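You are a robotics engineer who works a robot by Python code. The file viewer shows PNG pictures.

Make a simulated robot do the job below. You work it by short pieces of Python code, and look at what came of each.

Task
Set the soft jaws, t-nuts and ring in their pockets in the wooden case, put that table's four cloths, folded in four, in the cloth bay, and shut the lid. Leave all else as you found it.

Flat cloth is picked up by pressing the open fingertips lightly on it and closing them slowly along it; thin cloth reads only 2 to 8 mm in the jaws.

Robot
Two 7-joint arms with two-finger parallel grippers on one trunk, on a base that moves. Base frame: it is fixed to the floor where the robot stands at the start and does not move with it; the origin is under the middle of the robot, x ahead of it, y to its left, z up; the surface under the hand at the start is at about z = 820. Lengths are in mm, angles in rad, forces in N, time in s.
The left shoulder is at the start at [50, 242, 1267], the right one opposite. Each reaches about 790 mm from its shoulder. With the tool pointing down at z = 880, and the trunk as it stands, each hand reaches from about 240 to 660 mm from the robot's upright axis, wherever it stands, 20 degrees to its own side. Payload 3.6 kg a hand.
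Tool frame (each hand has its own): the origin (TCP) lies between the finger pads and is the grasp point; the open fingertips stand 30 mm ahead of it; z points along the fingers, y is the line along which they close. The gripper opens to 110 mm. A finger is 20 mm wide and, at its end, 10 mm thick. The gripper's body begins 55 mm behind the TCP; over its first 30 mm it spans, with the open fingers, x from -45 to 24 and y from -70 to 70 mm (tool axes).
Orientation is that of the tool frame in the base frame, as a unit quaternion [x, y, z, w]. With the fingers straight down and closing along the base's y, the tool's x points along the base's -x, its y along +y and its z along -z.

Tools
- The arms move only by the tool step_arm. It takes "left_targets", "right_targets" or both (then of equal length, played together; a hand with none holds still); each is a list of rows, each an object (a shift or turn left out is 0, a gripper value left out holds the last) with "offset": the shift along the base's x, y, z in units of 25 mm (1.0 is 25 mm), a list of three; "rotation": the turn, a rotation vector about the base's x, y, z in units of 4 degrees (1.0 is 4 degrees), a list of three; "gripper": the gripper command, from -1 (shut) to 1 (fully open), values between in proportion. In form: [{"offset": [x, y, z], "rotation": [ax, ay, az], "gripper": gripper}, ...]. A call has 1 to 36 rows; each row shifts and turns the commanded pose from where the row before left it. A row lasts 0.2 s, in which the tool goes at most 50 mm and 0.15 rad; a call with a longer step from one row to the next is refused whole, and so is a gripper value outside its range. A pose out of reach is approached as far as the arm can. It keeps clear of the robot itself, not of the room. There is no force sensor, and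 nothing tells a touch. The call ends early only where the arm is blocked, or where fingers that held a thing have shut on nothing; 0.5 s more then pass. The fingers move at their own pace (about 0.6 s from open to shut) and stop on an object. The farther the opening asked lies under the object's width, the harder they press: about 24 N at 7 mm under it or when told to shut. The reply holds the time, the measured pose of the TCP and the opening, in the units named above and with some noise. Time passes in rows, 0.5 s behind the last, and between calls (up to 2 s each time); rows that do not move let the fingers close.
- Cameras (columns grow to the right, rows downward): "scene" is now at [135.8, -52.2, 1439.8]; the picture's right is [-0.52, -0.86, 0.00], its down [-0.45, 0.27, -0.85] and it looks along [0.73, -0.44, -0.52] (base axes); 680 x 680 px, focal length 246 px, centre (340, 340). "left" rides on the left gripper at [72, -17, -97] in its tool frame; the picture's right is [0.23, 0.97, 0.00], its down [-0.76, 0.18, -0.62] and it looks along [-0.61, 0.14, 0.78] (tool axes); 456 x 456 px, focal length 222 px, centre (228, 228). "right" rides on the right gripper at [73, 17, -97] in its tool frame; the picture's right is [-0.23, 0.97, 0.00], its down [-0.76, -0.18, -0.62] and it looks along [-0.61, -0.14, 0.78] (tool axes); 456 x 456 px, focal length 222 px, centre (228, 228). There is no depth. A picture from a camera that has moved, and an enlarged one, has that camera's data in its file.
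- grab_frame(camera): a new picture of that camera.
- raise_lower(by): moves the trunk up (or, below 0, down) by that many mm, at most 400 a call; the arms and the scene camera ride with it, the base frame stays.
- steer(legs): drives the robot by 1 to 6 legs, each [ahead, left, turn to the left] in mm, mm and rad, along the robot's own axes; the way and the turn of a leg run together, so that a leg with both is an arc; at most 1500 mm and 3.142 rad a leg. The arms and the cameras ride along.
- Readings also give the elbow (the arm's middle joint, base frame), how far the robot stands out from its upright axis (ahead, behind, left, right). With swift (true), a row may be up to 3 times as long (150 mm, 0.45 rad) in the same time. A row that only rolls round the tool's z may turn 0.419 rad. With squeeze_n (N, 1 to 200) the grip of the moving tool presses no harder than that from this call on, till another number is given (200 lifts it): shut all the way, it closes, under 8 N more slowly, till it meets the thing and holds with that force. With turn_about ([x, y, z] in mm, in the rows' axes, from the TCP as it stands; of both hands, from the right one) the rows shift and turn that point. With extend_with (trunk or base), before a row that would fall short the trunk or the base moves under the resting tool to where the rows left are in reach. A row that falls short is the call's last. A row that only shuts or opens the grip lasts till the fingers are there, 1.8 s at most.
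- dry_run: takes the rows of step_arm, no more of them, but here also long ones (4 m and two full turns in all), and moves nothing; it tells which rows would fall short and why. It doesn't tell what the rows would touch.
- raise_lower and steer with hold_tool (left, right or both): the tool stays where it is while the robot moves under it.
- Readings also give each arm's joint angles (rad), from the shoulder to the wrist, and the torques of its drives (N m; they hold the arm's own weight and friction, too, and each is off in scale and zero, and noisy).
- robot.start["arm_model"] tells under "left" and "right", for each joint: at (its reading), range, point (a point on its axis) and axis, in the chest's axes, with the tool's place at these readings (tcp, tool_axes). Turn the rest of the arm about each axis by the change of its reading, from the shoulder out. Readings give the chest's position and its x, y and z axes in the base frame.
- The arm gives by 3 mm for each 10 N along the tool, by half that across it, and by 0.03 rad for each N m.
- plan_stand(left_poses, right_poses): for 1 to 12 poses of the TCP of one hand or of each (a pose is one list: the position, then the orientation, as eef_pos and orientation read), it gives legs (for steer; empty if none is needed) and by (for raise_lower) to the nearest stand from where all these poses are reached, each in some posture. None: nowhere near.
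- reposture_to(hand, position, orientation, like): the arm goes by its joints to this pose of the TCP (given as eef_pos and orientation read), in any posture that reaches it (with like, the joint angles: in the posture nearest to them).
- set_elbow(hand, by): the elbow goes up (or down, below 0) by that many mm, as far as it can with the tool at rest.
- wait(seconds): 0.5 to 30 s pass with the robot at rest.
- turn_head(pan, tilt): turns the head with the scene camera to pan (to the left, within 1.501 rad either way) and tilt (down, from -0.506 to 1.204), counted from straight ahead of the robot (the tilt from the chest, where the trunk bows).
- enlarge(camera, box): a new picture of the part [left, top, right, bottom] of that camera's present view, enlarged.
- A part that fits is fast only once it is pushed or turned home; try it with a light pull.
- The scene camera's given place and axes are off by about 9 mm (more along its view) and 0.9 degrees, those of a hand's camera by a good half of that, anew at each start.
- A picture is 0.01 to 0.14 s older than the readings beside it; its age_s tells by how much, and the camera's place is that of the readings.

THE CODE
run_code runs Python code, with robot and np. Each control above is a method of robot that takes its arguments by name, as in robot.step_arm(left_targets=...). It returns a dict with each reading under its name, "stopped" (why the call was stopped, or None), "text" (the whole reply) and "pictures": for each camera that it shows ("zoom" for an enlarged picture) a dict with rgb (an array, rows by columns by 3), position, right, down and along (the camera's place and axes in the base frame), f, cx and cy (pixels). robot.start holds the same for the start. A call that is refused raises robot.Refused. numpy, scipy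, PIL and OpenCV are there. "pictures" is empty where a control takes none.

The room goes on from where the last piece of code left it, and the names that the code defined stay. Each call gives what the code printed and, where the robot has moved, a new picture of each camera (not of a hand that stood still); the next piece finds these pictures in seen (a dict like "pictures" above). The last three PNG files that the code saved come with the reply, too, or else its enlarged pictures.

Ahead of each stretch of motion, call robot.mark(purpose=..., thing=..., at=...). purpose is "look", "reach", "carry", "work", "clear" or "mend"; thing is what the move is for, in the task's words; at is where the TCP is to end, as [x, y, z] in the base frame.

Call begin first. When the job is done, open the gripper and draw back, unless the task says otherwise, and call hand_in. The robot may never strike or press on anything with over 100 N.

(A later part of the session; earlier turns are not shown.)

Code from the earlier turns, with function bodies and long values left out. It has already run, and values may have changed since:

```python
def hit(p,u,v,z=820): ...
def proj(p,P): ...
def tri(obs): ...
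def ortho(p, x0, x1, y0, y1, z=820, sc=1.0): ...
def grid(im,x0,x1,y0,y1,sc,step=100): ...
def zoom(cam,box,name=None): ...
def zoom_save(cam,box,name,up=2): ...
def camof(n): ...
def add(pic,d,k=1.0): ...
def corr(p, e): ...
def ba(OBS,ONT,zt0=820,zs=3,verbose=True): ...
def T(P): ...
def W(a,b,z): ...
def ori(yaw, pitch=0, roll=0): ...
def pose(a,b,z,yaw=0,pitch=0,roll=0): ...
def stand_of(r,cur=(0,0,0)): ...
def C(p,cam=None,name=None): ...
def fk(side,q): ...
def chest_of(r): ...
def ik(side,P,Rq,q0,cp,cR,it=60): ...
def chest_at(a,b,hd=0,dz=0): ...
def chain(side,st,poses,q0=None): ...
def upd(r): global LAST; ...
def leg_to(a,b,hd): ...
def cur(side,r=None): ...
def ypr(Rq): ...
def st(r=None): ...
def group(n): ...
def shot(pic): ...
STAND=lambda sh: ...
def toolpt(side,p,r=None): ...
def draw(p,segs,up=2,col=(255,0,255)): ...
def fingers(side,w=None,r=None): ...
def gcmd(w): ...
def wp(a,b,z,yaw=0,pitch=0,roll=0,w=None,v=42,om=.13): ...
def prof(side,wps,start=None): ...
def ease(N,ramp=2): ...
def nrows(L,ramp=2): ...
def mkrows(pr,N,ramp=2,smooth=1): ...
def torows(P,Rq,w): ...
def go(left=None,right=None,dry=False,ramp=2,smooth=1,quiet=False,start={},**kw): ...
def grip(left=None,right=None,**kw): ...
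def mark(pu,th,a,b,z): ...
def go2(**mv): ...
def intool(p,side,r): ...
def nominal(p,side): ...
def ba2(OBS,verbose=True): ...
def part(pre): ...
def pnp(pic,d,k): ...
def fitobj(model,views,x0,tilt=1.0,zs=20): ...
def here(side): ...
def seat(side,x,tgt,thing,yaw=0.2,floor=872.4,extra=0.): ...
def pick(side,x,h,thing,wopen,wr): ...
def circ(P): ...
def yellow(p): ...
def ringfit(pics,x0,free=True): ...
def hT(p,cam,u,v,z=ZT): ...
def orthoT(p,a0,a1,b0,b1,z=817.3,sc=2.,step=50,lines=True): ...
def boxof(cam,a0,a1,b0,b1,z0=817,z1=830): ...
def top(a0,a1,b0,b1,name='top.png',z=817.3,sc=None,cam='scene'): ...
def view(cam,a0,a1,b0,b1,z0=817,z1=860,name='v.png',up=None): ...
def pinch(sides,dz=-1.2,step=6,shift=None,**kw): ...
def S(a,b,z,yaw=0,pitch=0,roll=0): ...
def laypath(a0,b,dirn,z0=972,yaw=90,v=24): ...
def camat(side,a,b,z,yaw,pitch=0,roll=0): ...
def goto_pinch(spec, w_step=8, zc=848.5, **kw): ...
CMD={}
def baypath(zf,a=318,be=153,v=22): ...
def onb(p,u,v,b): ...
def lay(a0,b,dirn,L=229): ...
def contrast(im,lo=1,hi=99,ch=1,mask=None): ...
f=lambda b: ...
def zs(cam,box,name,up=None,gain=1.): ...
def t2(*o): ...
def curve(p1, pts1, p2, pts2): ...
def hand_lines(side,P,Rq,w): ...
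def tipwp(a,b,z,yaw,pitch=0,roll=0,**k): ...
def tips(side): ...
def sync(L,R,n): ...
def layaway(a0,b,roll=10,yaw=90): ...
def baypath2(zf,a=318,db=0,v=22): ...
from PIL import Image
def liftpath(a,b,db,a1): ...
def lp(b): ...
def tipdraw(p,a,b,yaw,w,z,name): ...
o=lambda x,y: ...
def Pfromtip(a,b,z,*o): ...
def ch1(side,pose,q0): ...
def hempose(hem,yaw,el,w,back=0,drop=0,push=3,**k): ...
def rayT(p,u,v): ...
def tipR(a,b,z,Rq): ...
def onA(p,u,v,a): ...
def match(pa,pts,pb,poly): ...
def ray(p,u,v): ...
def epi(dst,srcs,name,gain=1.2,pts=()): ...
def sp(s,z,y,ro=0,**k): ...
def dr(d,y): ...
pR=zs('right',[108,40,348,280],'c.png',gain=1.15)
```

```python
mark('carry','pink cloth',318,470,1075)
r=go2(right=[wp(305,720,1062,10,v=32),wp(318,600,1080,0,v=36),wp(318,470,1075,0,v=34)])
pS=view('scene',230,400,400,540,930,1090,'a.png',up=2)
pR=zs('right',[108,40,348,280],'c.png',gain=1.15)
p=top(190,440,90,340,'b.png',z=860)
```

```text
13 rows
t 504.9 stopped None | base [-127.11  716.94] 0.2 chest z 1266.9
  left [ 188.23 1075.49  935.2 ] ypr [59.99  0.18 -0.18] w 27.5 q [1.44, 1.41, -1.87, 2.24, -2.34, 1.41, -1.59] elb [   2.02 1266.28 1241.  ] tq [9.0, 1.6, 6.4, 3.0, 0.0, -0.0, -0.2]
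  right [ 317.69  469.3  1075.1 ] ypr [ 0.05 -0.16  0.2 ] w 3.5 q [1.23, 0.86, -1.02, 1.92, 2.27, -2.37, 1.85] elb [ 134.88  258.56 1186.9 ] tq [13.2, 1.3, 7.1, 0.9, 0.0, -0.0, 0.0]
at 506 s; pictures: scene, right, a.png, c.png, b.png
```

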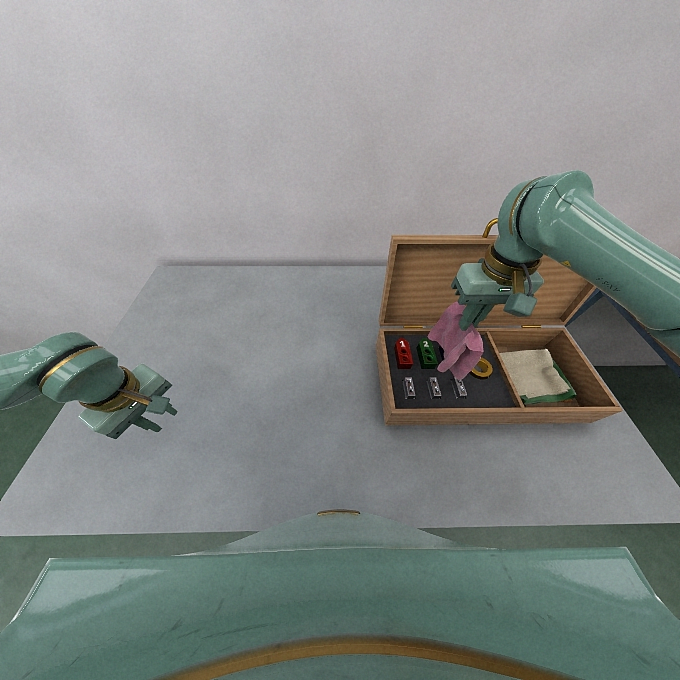

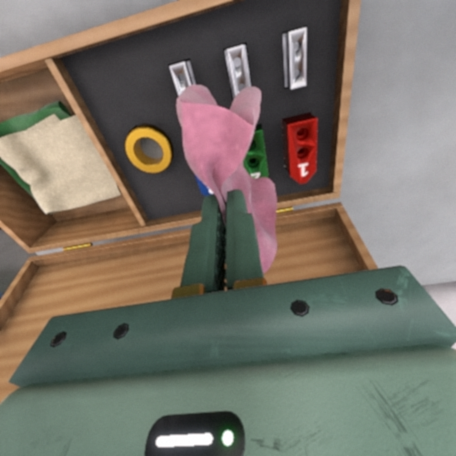

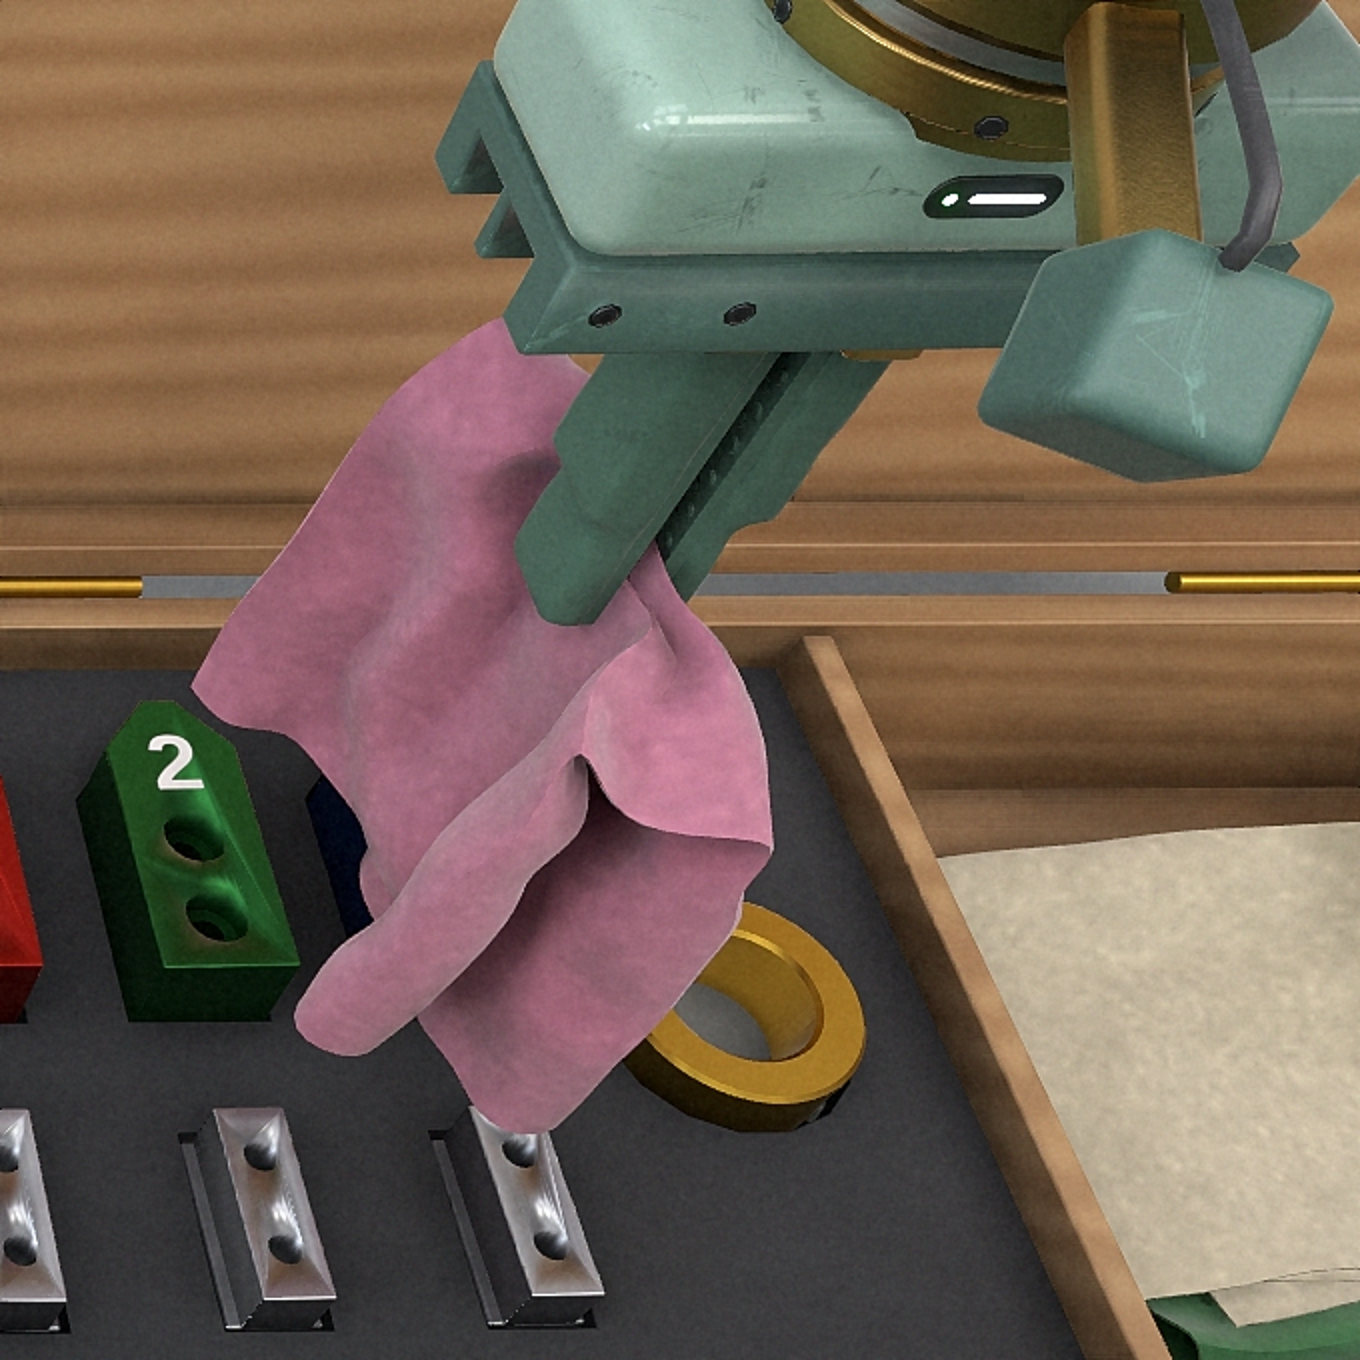

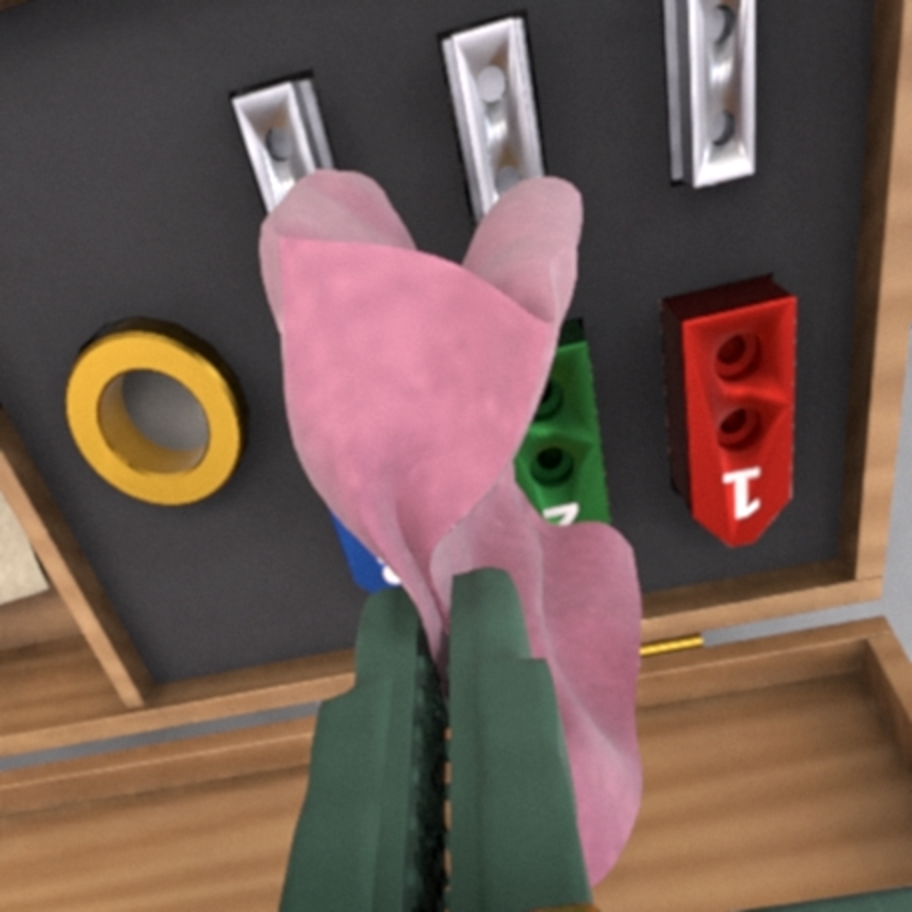

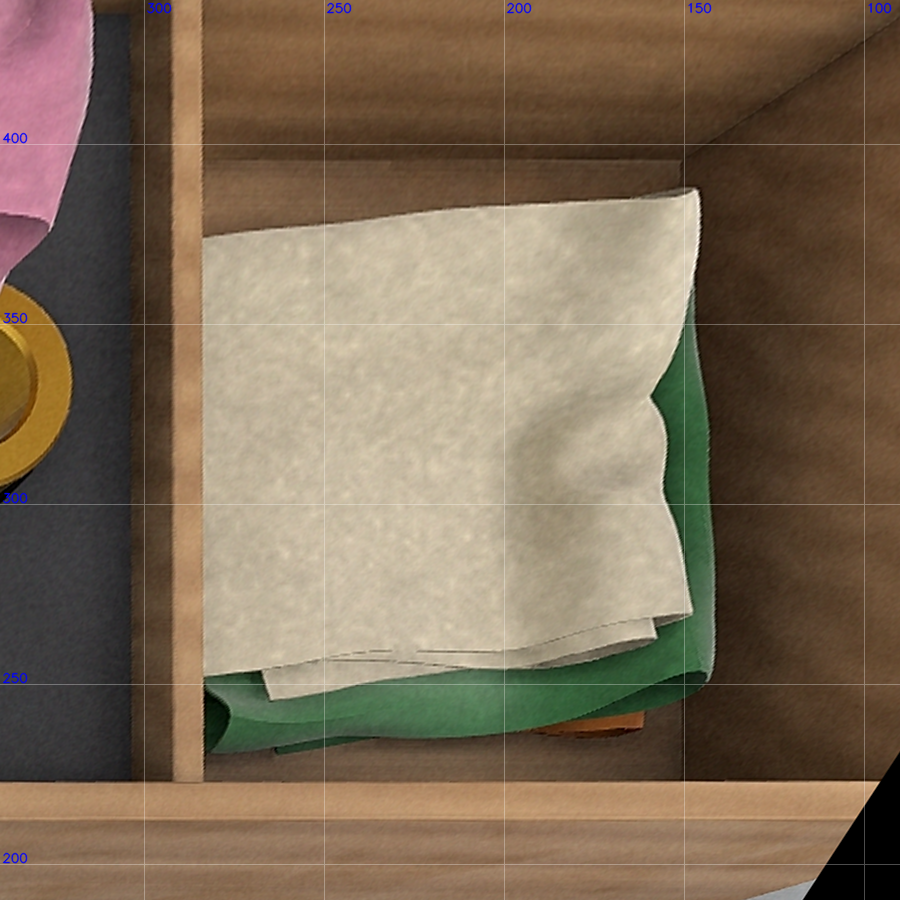

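```python
print('near +b leg',t2((pS,330,1052),(pR,555,180)),'near -b leg',t2((pS,520,1132),(pR,335,170)))
print('far corner',t2((pS,192,688),(pR,632,545)),t2((pS,192,688),(pR,638,790)),t2((pS,240,725),(pR,605,525)))
print('top near',t2((pS,770,848),(pR,282,240)),t2((pS,583,755),(pR,548,322)))
pC=zs('right',[0,70,170,240],'c.png',gain=1.1)
Image.fromarray(orthoT(pC,200,420,100,330,858,4)).save('a.png')
```

```text
near +b leg (array([266.59, 504.35, 956.89]), array([0.6, 0.6])) near -b leg (array([257.32, 457.59, 935.74]), array([1.6, 1.6]))
far corner (array([356.35, 512.46, 958.9 ]), array([0.3, 0.3])) (array([367.49, 510.31, 996.82]), array([32.9, 32.9])) (array([346.19, 505.24, 961.04]), array([1.1, 1.1]))
top near (array([ 254.81,  462.88, 1049.42]), array([0.1, 0.1])) (array([ 269.91,  493.58, 1056.21]), array([0.1, 0.1]))
at 506 s; pictures: c.png, a.png
```

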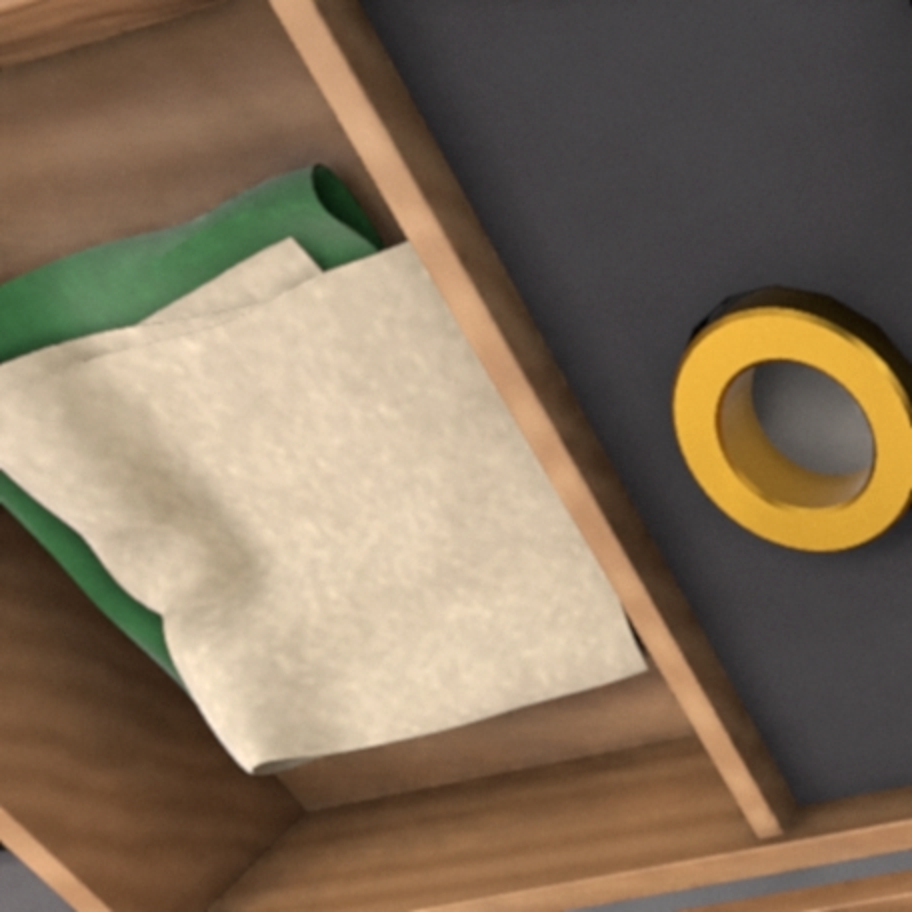

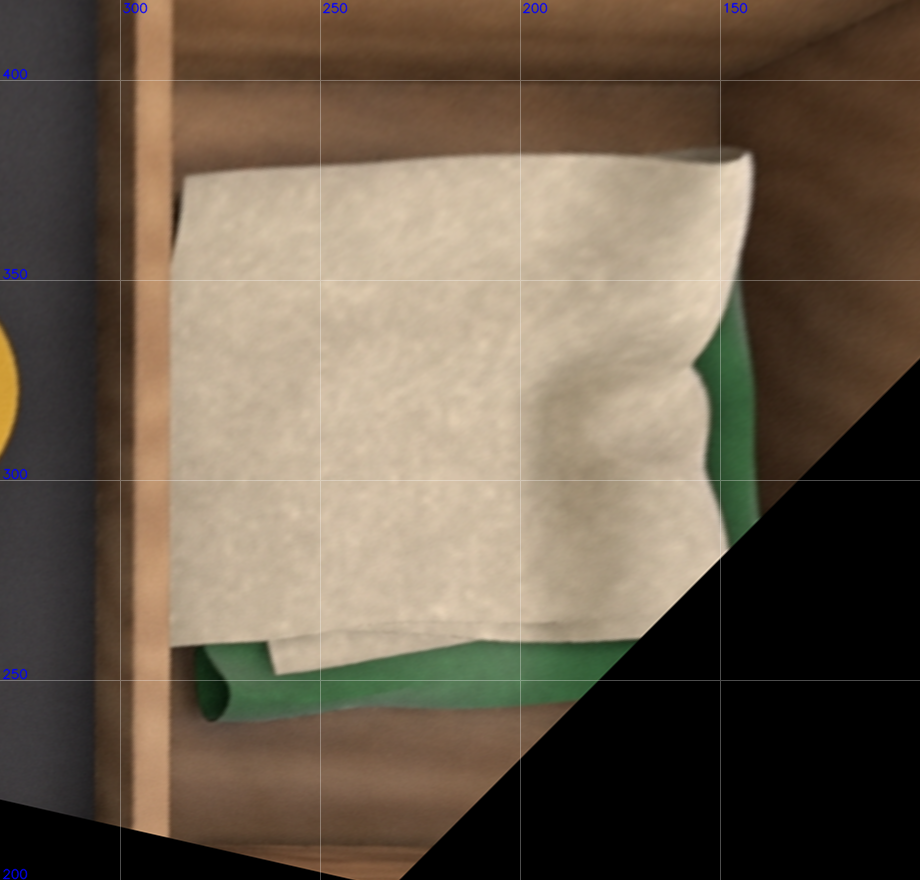

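```python
a=321
mark('carry','pink cloth',a,173,904)
r=go2(right=[wp(a,410,1055,0,v=30),wp(a,345,1018,0,v=26),tipwp(a,290,948,0,0,3,v=20),tipwp(a,240,918,0,0,8,v=20),tipwp(a,203,892,0,0,12,v=18),tipwp(a,182,877,0,0,15,v=13)])
pR=zs('right',[48,0,408,360],'c.png',gain=1.15)
Image.fromarray(orthoT(pR,200,420,100,330,868,4)).save('a.png')
pS=view('scene',210,420,110,320,850,900,'b.png',up=2)
```

```text
18 rows
t 509.8 stopped None | base [-127.11  716.94] 0.2 chest z 1266.6
  left [ 188.36 1075.44  935.1 ] ypr [59.99  0.18 -0.18] w 27.5 q [1.44, 1.41, -1.87, 2.24, -2.34, 1.41, -1.59] elb [   2.04 1266.5  1240.  ] tq [9.2, 1.9, 6.5, 3.2, 0.1, -0.1, -0.2]
  right [320.89 174.4  906.3 ] ypr [-0.05  0.23 15.05] w 3.5 q [0.67, 0.97, -0.41, 0.98, 1.89, -1.92, 0.33] elb [  50.91  228.63 1125.  ] tq [10.3, 11.0, 5.8, 2.4, 0.2, 0.0, -0.0]
at 510 s; pictures: scene, right, c.png, a.png, b.png
```

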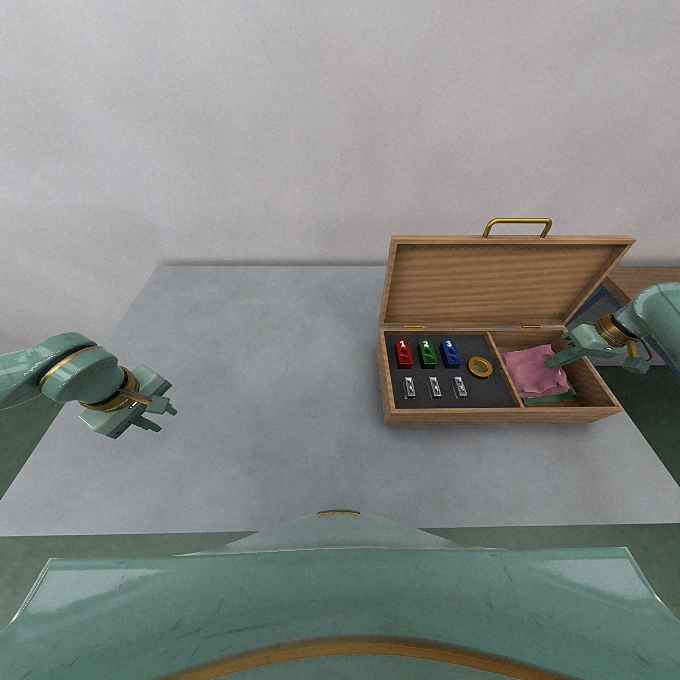

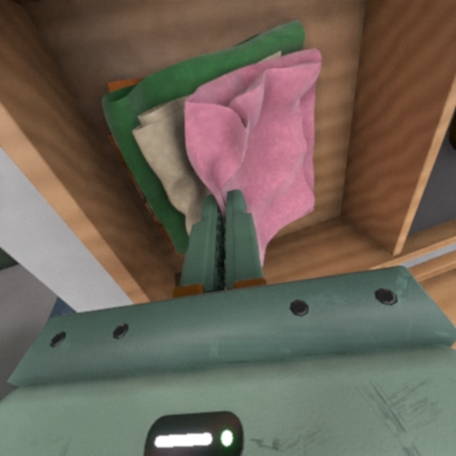

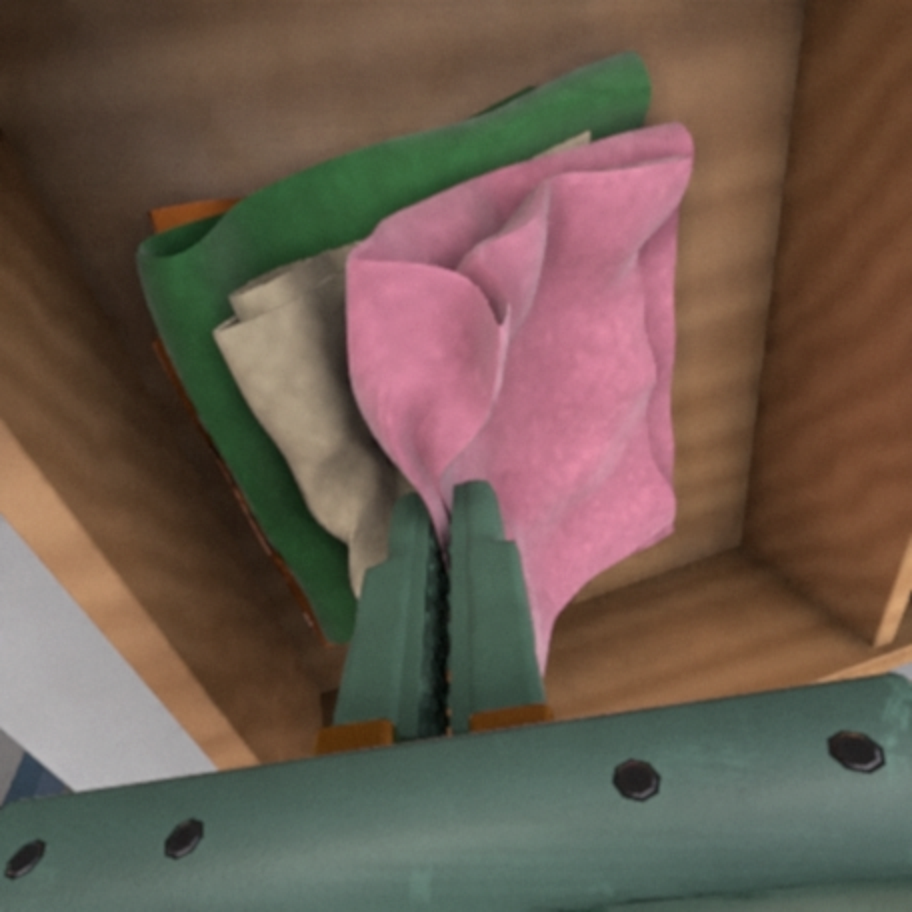

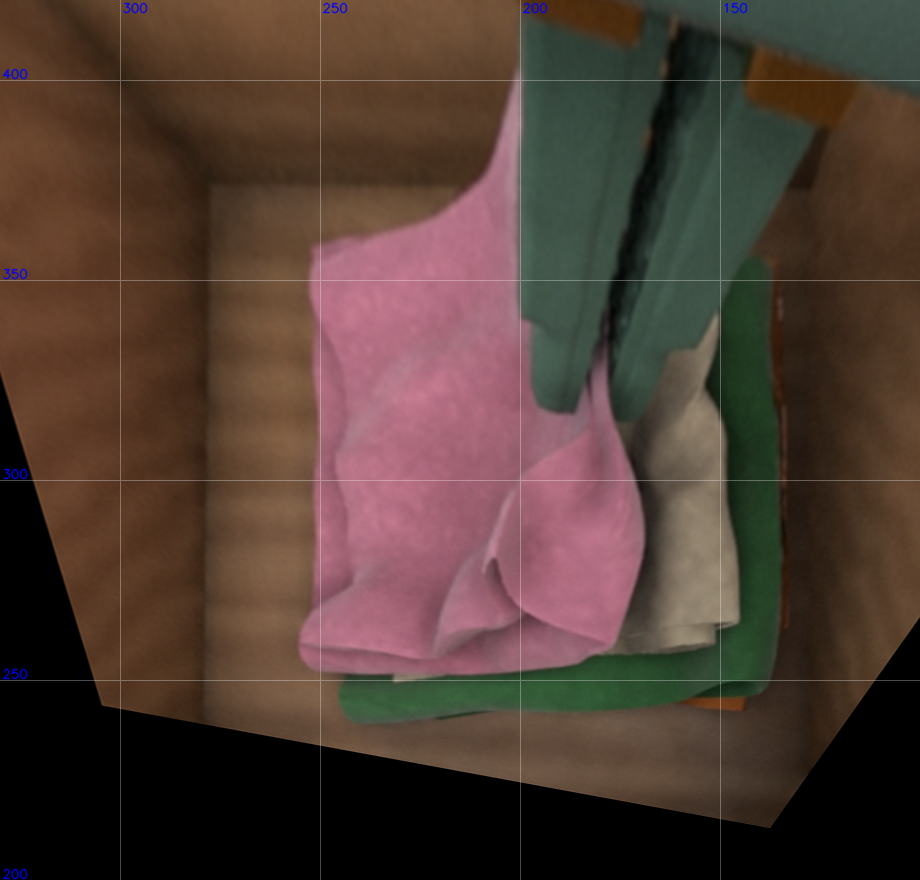

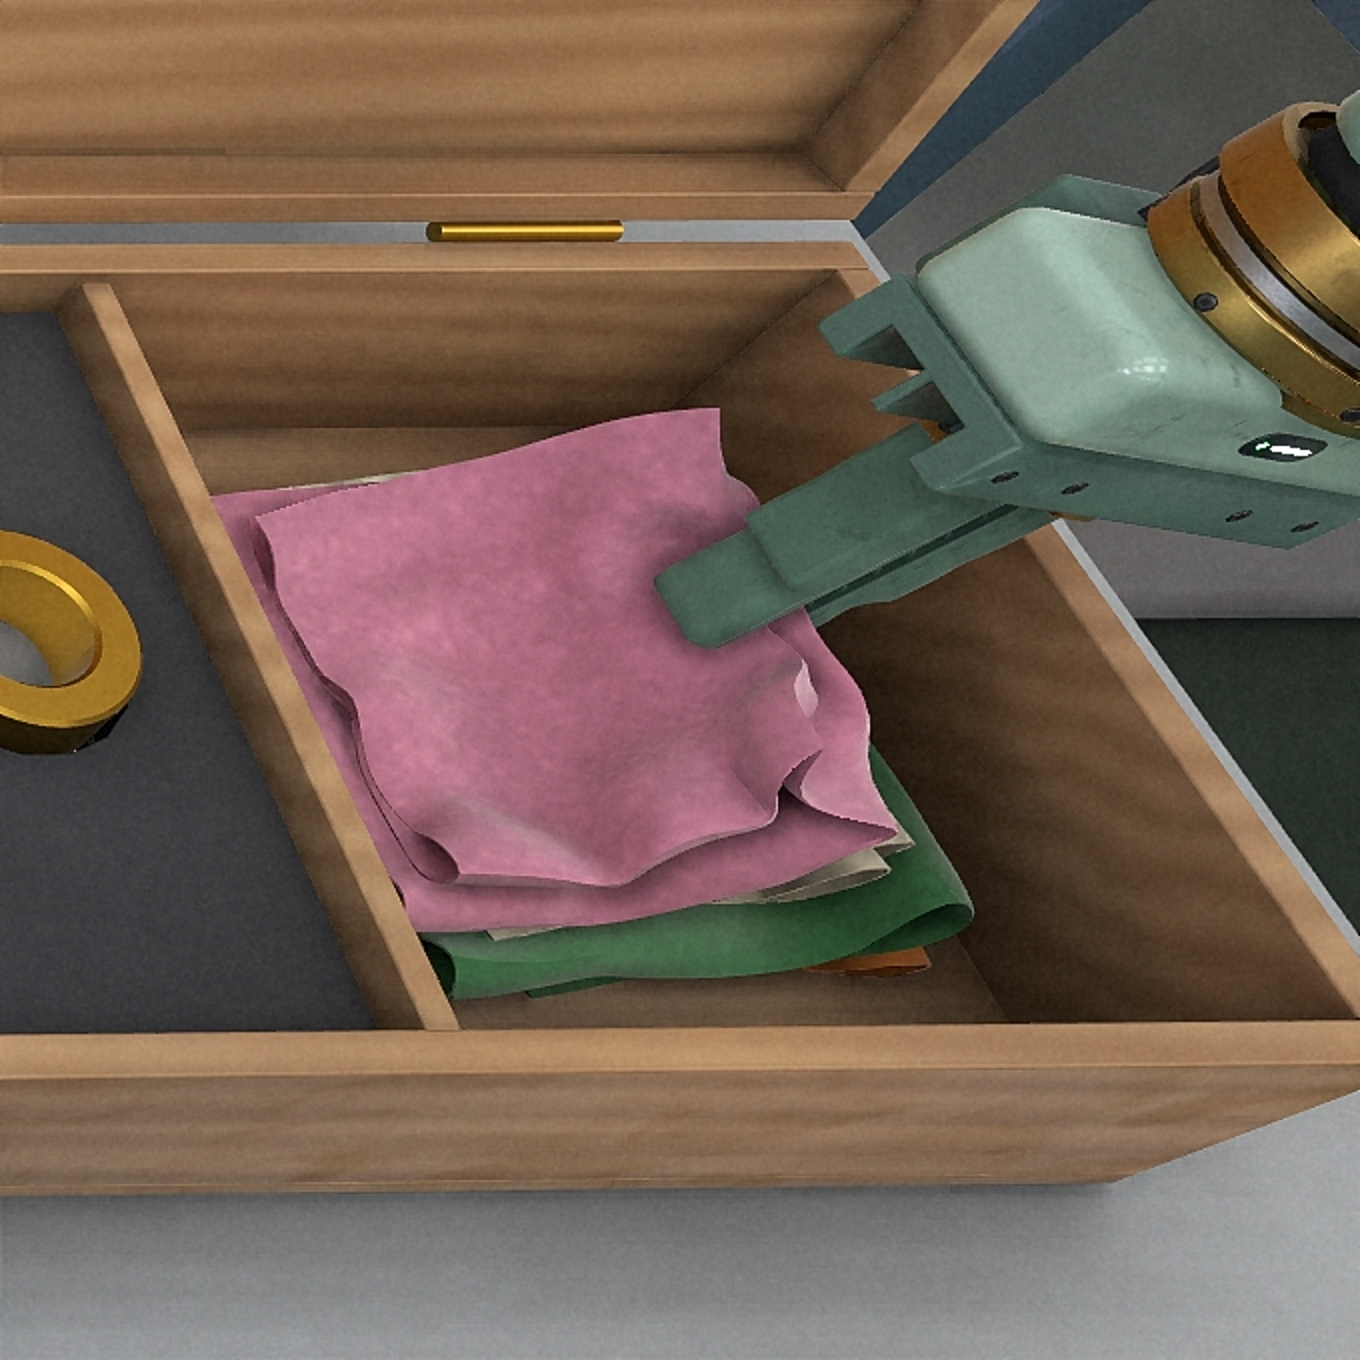

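```python
mark('carry','pink cloth',321,162,893)
r=go2(right=[tipwp(a,172,865,0,0,19,v=9)],ramp=1)
mark('clear','pink cloth',321,175,985)
grip(right=28)
r=go2(right=[tipwp(a,162,900,0,0,15,w=28,v=14),wp(a-2,180,985,0,0,3,w=28,v=26)])
pR=zs('right',[78,10,378,310],'c.png',gain=1.15)
Image.fromarray(orthoT(pR,200,420,100,330,855,4)).save('a.png')
pS=view('scene',210,420,110,320,850,900,'b.png',up=2)
```

```text
3 rows
t 510.8 stopped None | base [-127.11  716.94] 0.2 chest z 1266.6
  left [ 188.35 1075.22  935.1 ] ypr [59.99  0.18 -0.18] w 27.5 q [1.44, 1.41, -1.87, 2.24, -2.34, 1.41, -1.59] elb [   2.04 1266.5  1240.  ] tq [9.1, 2.4, 6.4, 3.2, 0.1, -0.1, -0.3]
  right [321.12 162.02 893.3 ] ypr [-0.04  0.13 19.05] w 3.5 q [0.76, 0.91, -0.4, 0.76, 1.88, -1.94, 0.18] elb [  72.28  239.72 1125.1 ] tq [11.0, 10.0, 4.7, 3.5, 0.2, 0.1, 0.1]
grip 27.5 27.5 None
7 rows
t 514.1 stopped None | base [-127.11  716.94] 0.2 chest z 1266.6
  left [ 188.21 1075.27  935.2 ] ypr [59.99  0.18 -0.18] w 27.5 q [1.44, 1.41, -1.87, 2.24, -2.34, 1.41, -1.59] elb [   2.04 1266.5  1240.  ] tq [9.1, 2.4, 6.4, 3.2, 0.1, -0.1, -0.3]
  right [320.22 180.09 984.8 ] ypr [-0.06 -0.12  2.9 ] w 27.5 q [0.71, 1.12, -0.48, 1.33, 1.91, -2.05, 0.67] elb [  33.   203.7 1160. ] tq [10.9, 9.4, 6.8, 1.9, 0.0, -0.0, 0.0]
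at 514 s; pictures: scene, right, c.png, a.png, b.png
```

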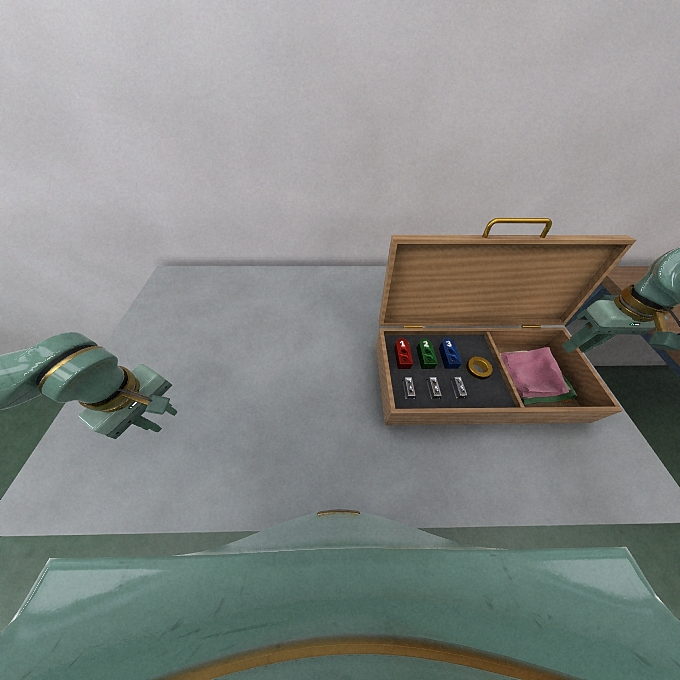

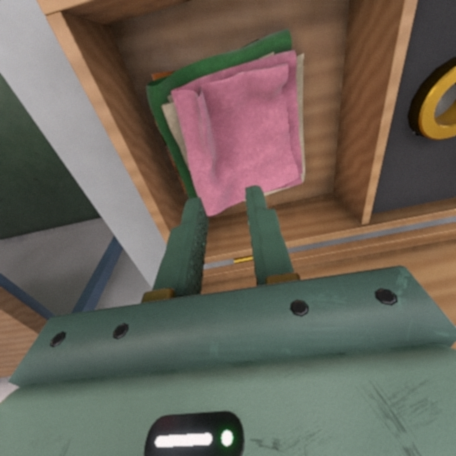

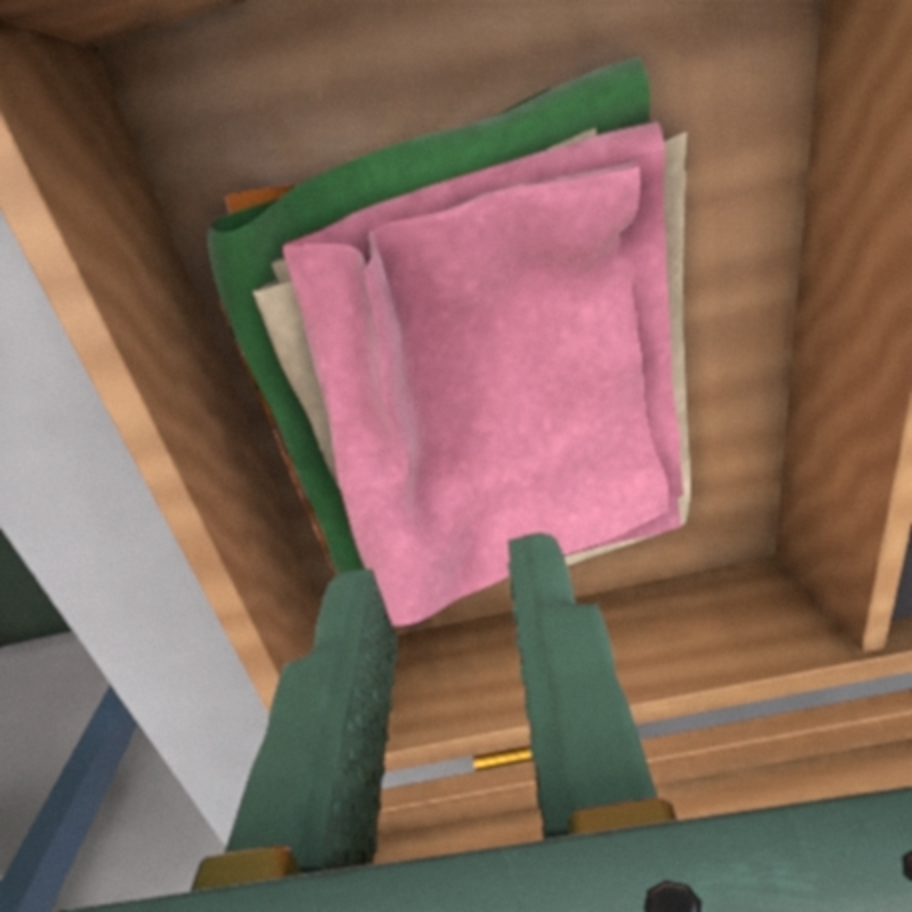

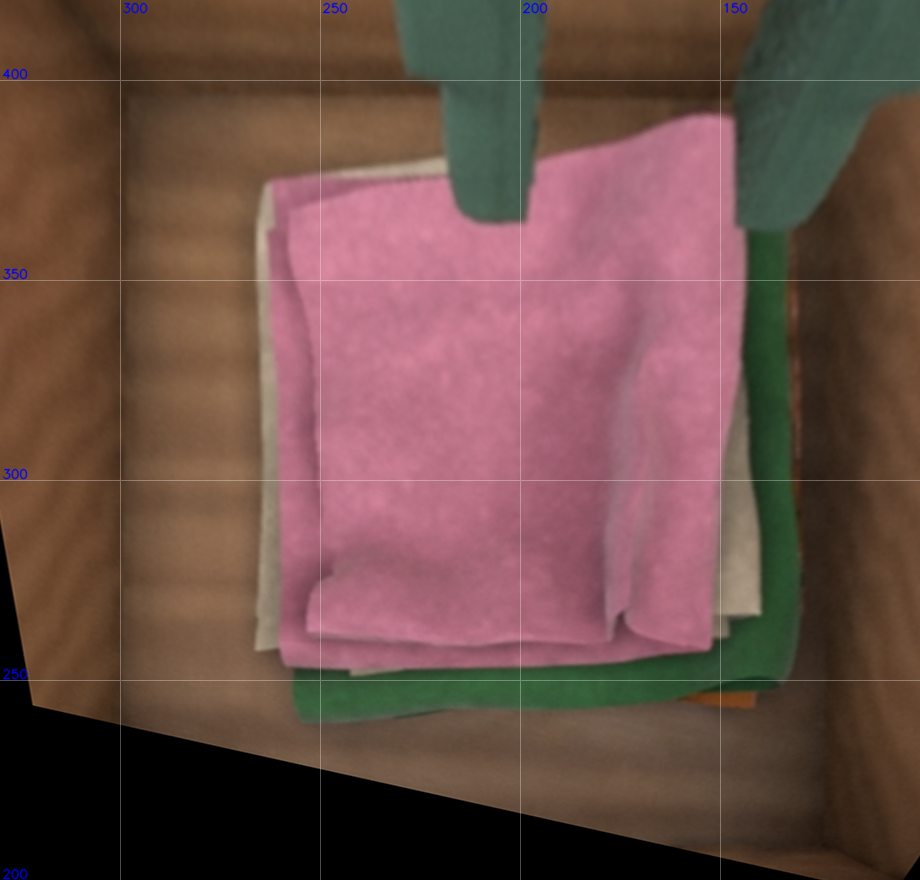

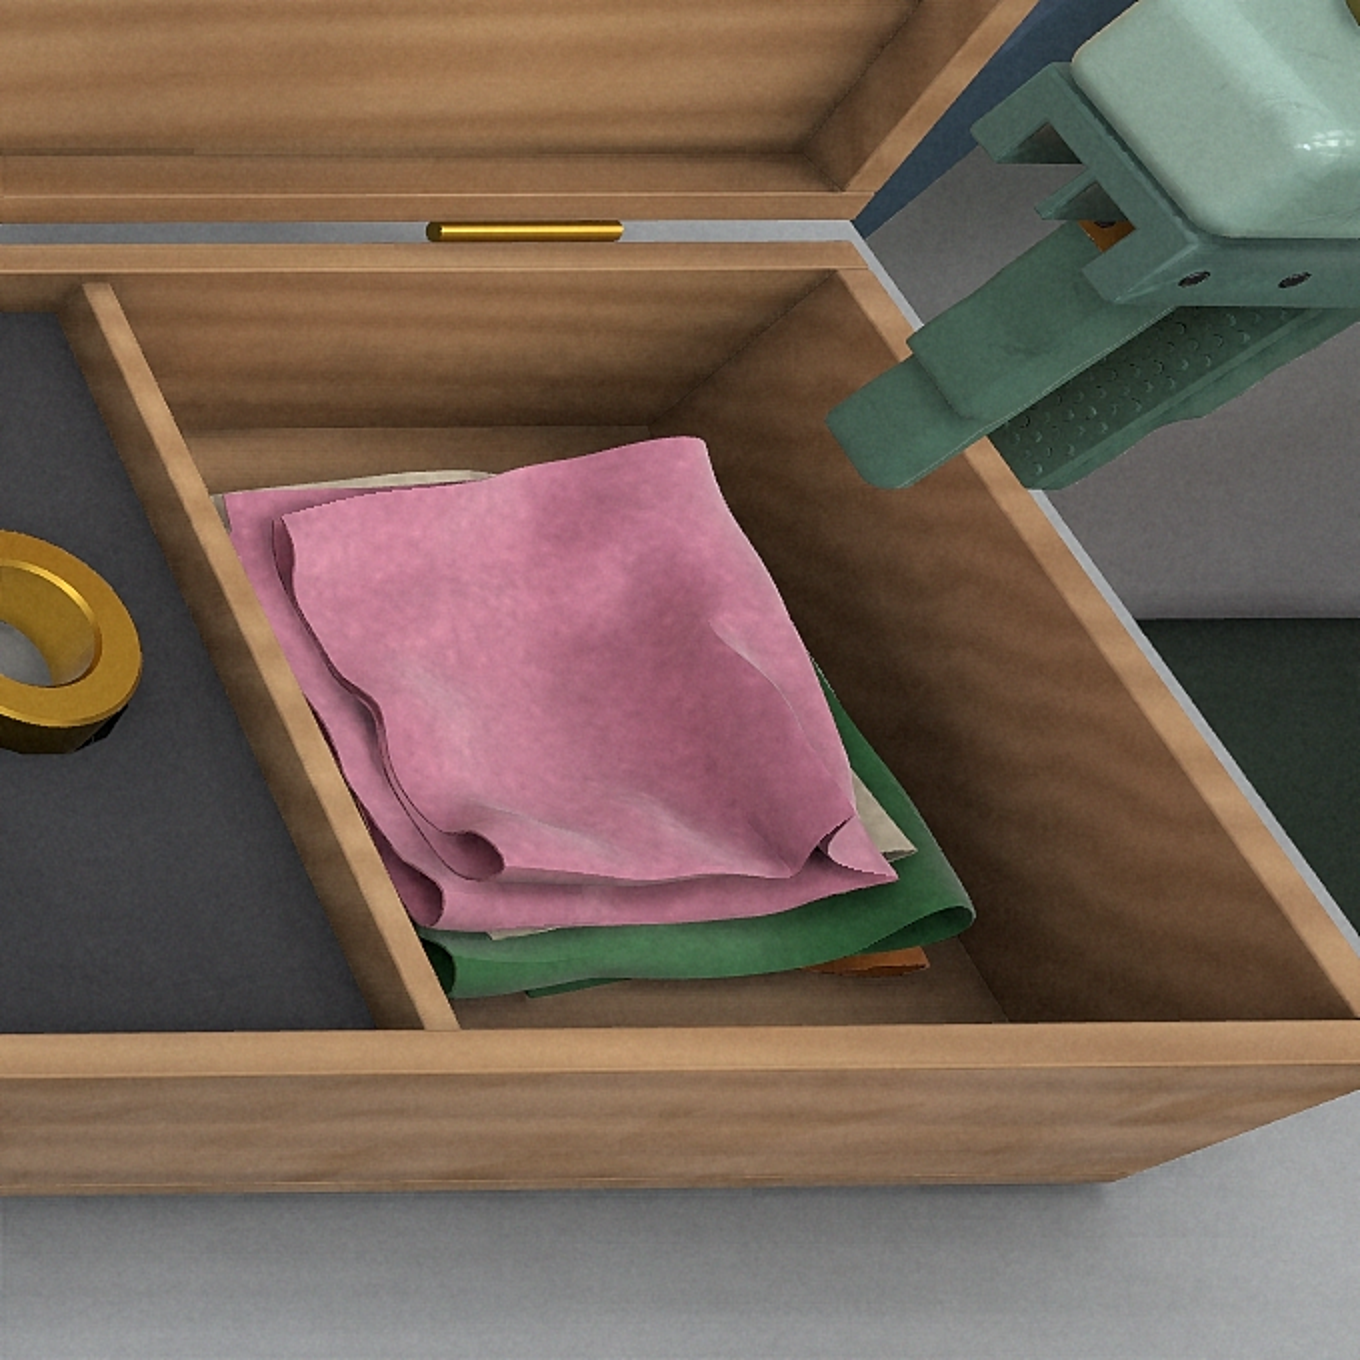

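```python
pR=zs('right',[140,35,320,215],'c.png',gain=1.2)
pS=view('scene',240,400,130,290,845,880,'b.png',up=2)
```

```text
at 514 s; pictures: c.png, b.png
```

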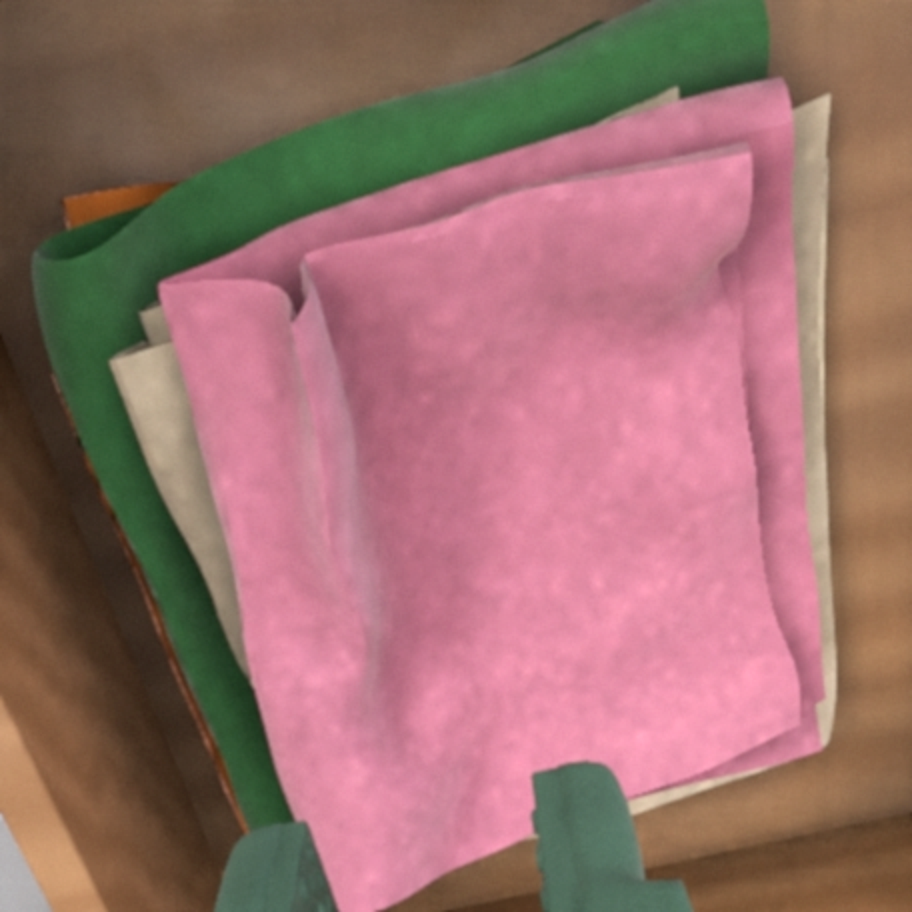

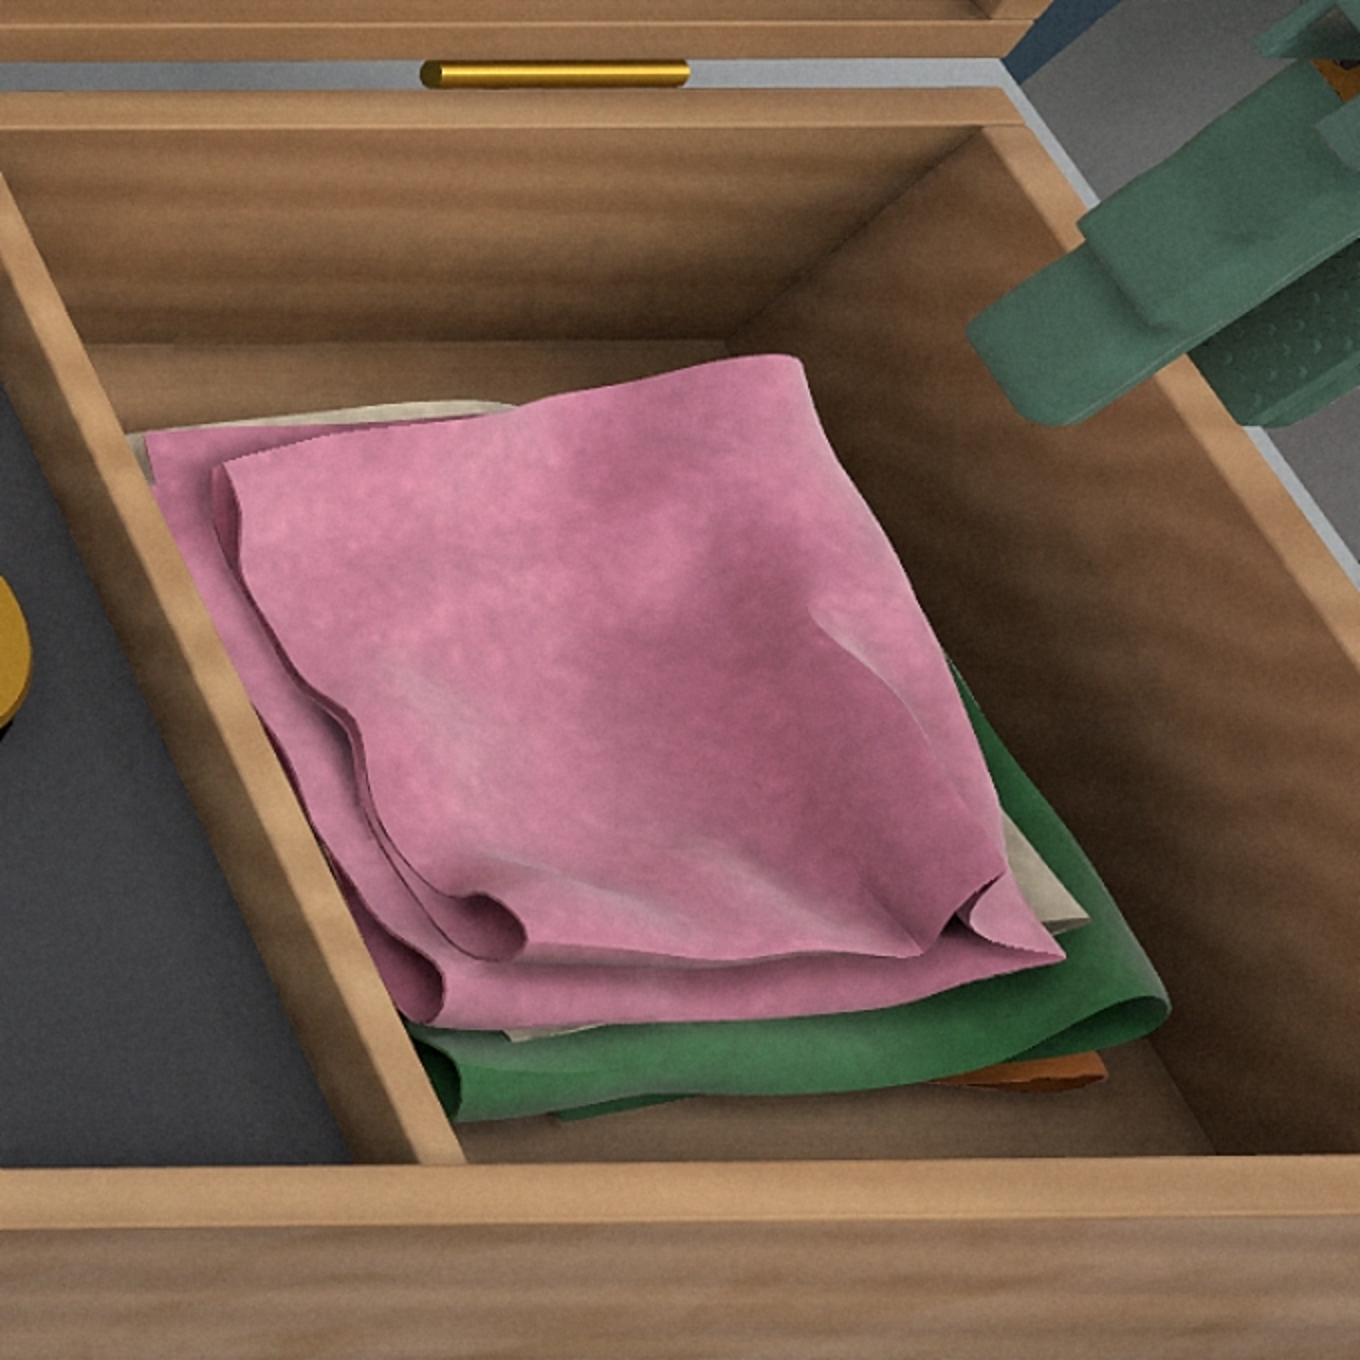

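```python
for nm,s_,r_ in [('top near free',(526,935),(750,150)),('low near free',(443,990),(786,85)),('top far free',(226,462),(798,724)),('low far free',(146,435),(820,750)),('fold near',(1063,958),(162,284)),('crest',(1003,872),(294,322)),('crest foot',(918,955),(306,256)),('cream corner',(1088,918),(110,360))]:
    print(nm,t2((pS,*s_),(pR,*r_)))
pH=zs('scene',[465,195,585,315],'a.png')
pT=zs('scene',[370,290,540,460],'b.png')
```

```text
top near free (array([263.49, 252.58, 859.58]), array([2.1, 2.1]))
low near free (array([257.64, 262.43, 847.36]), array([2.7, 2.7]))
top far free (array([371.06, 258.82, 850.7 ]), array([1.5, 1.5]))
low far free (array([383.19, 265.95, 842.57]), array([1.2, 1.2]))
fold near (array([259.27, 154.55, 858.13]), array([1.8, 1.8]))
crest (array([267.48, 175.86, 877.12]), array([1.7, 1.7]))
crest foot (array([261.04, 178.89, 855.93]), array([1.8, 1.8]))
cream corner (array([268.63, 140.8 , 853.77]), array([2.2, 2.2]))
at 514 s; pictures: a.png, b.png
```

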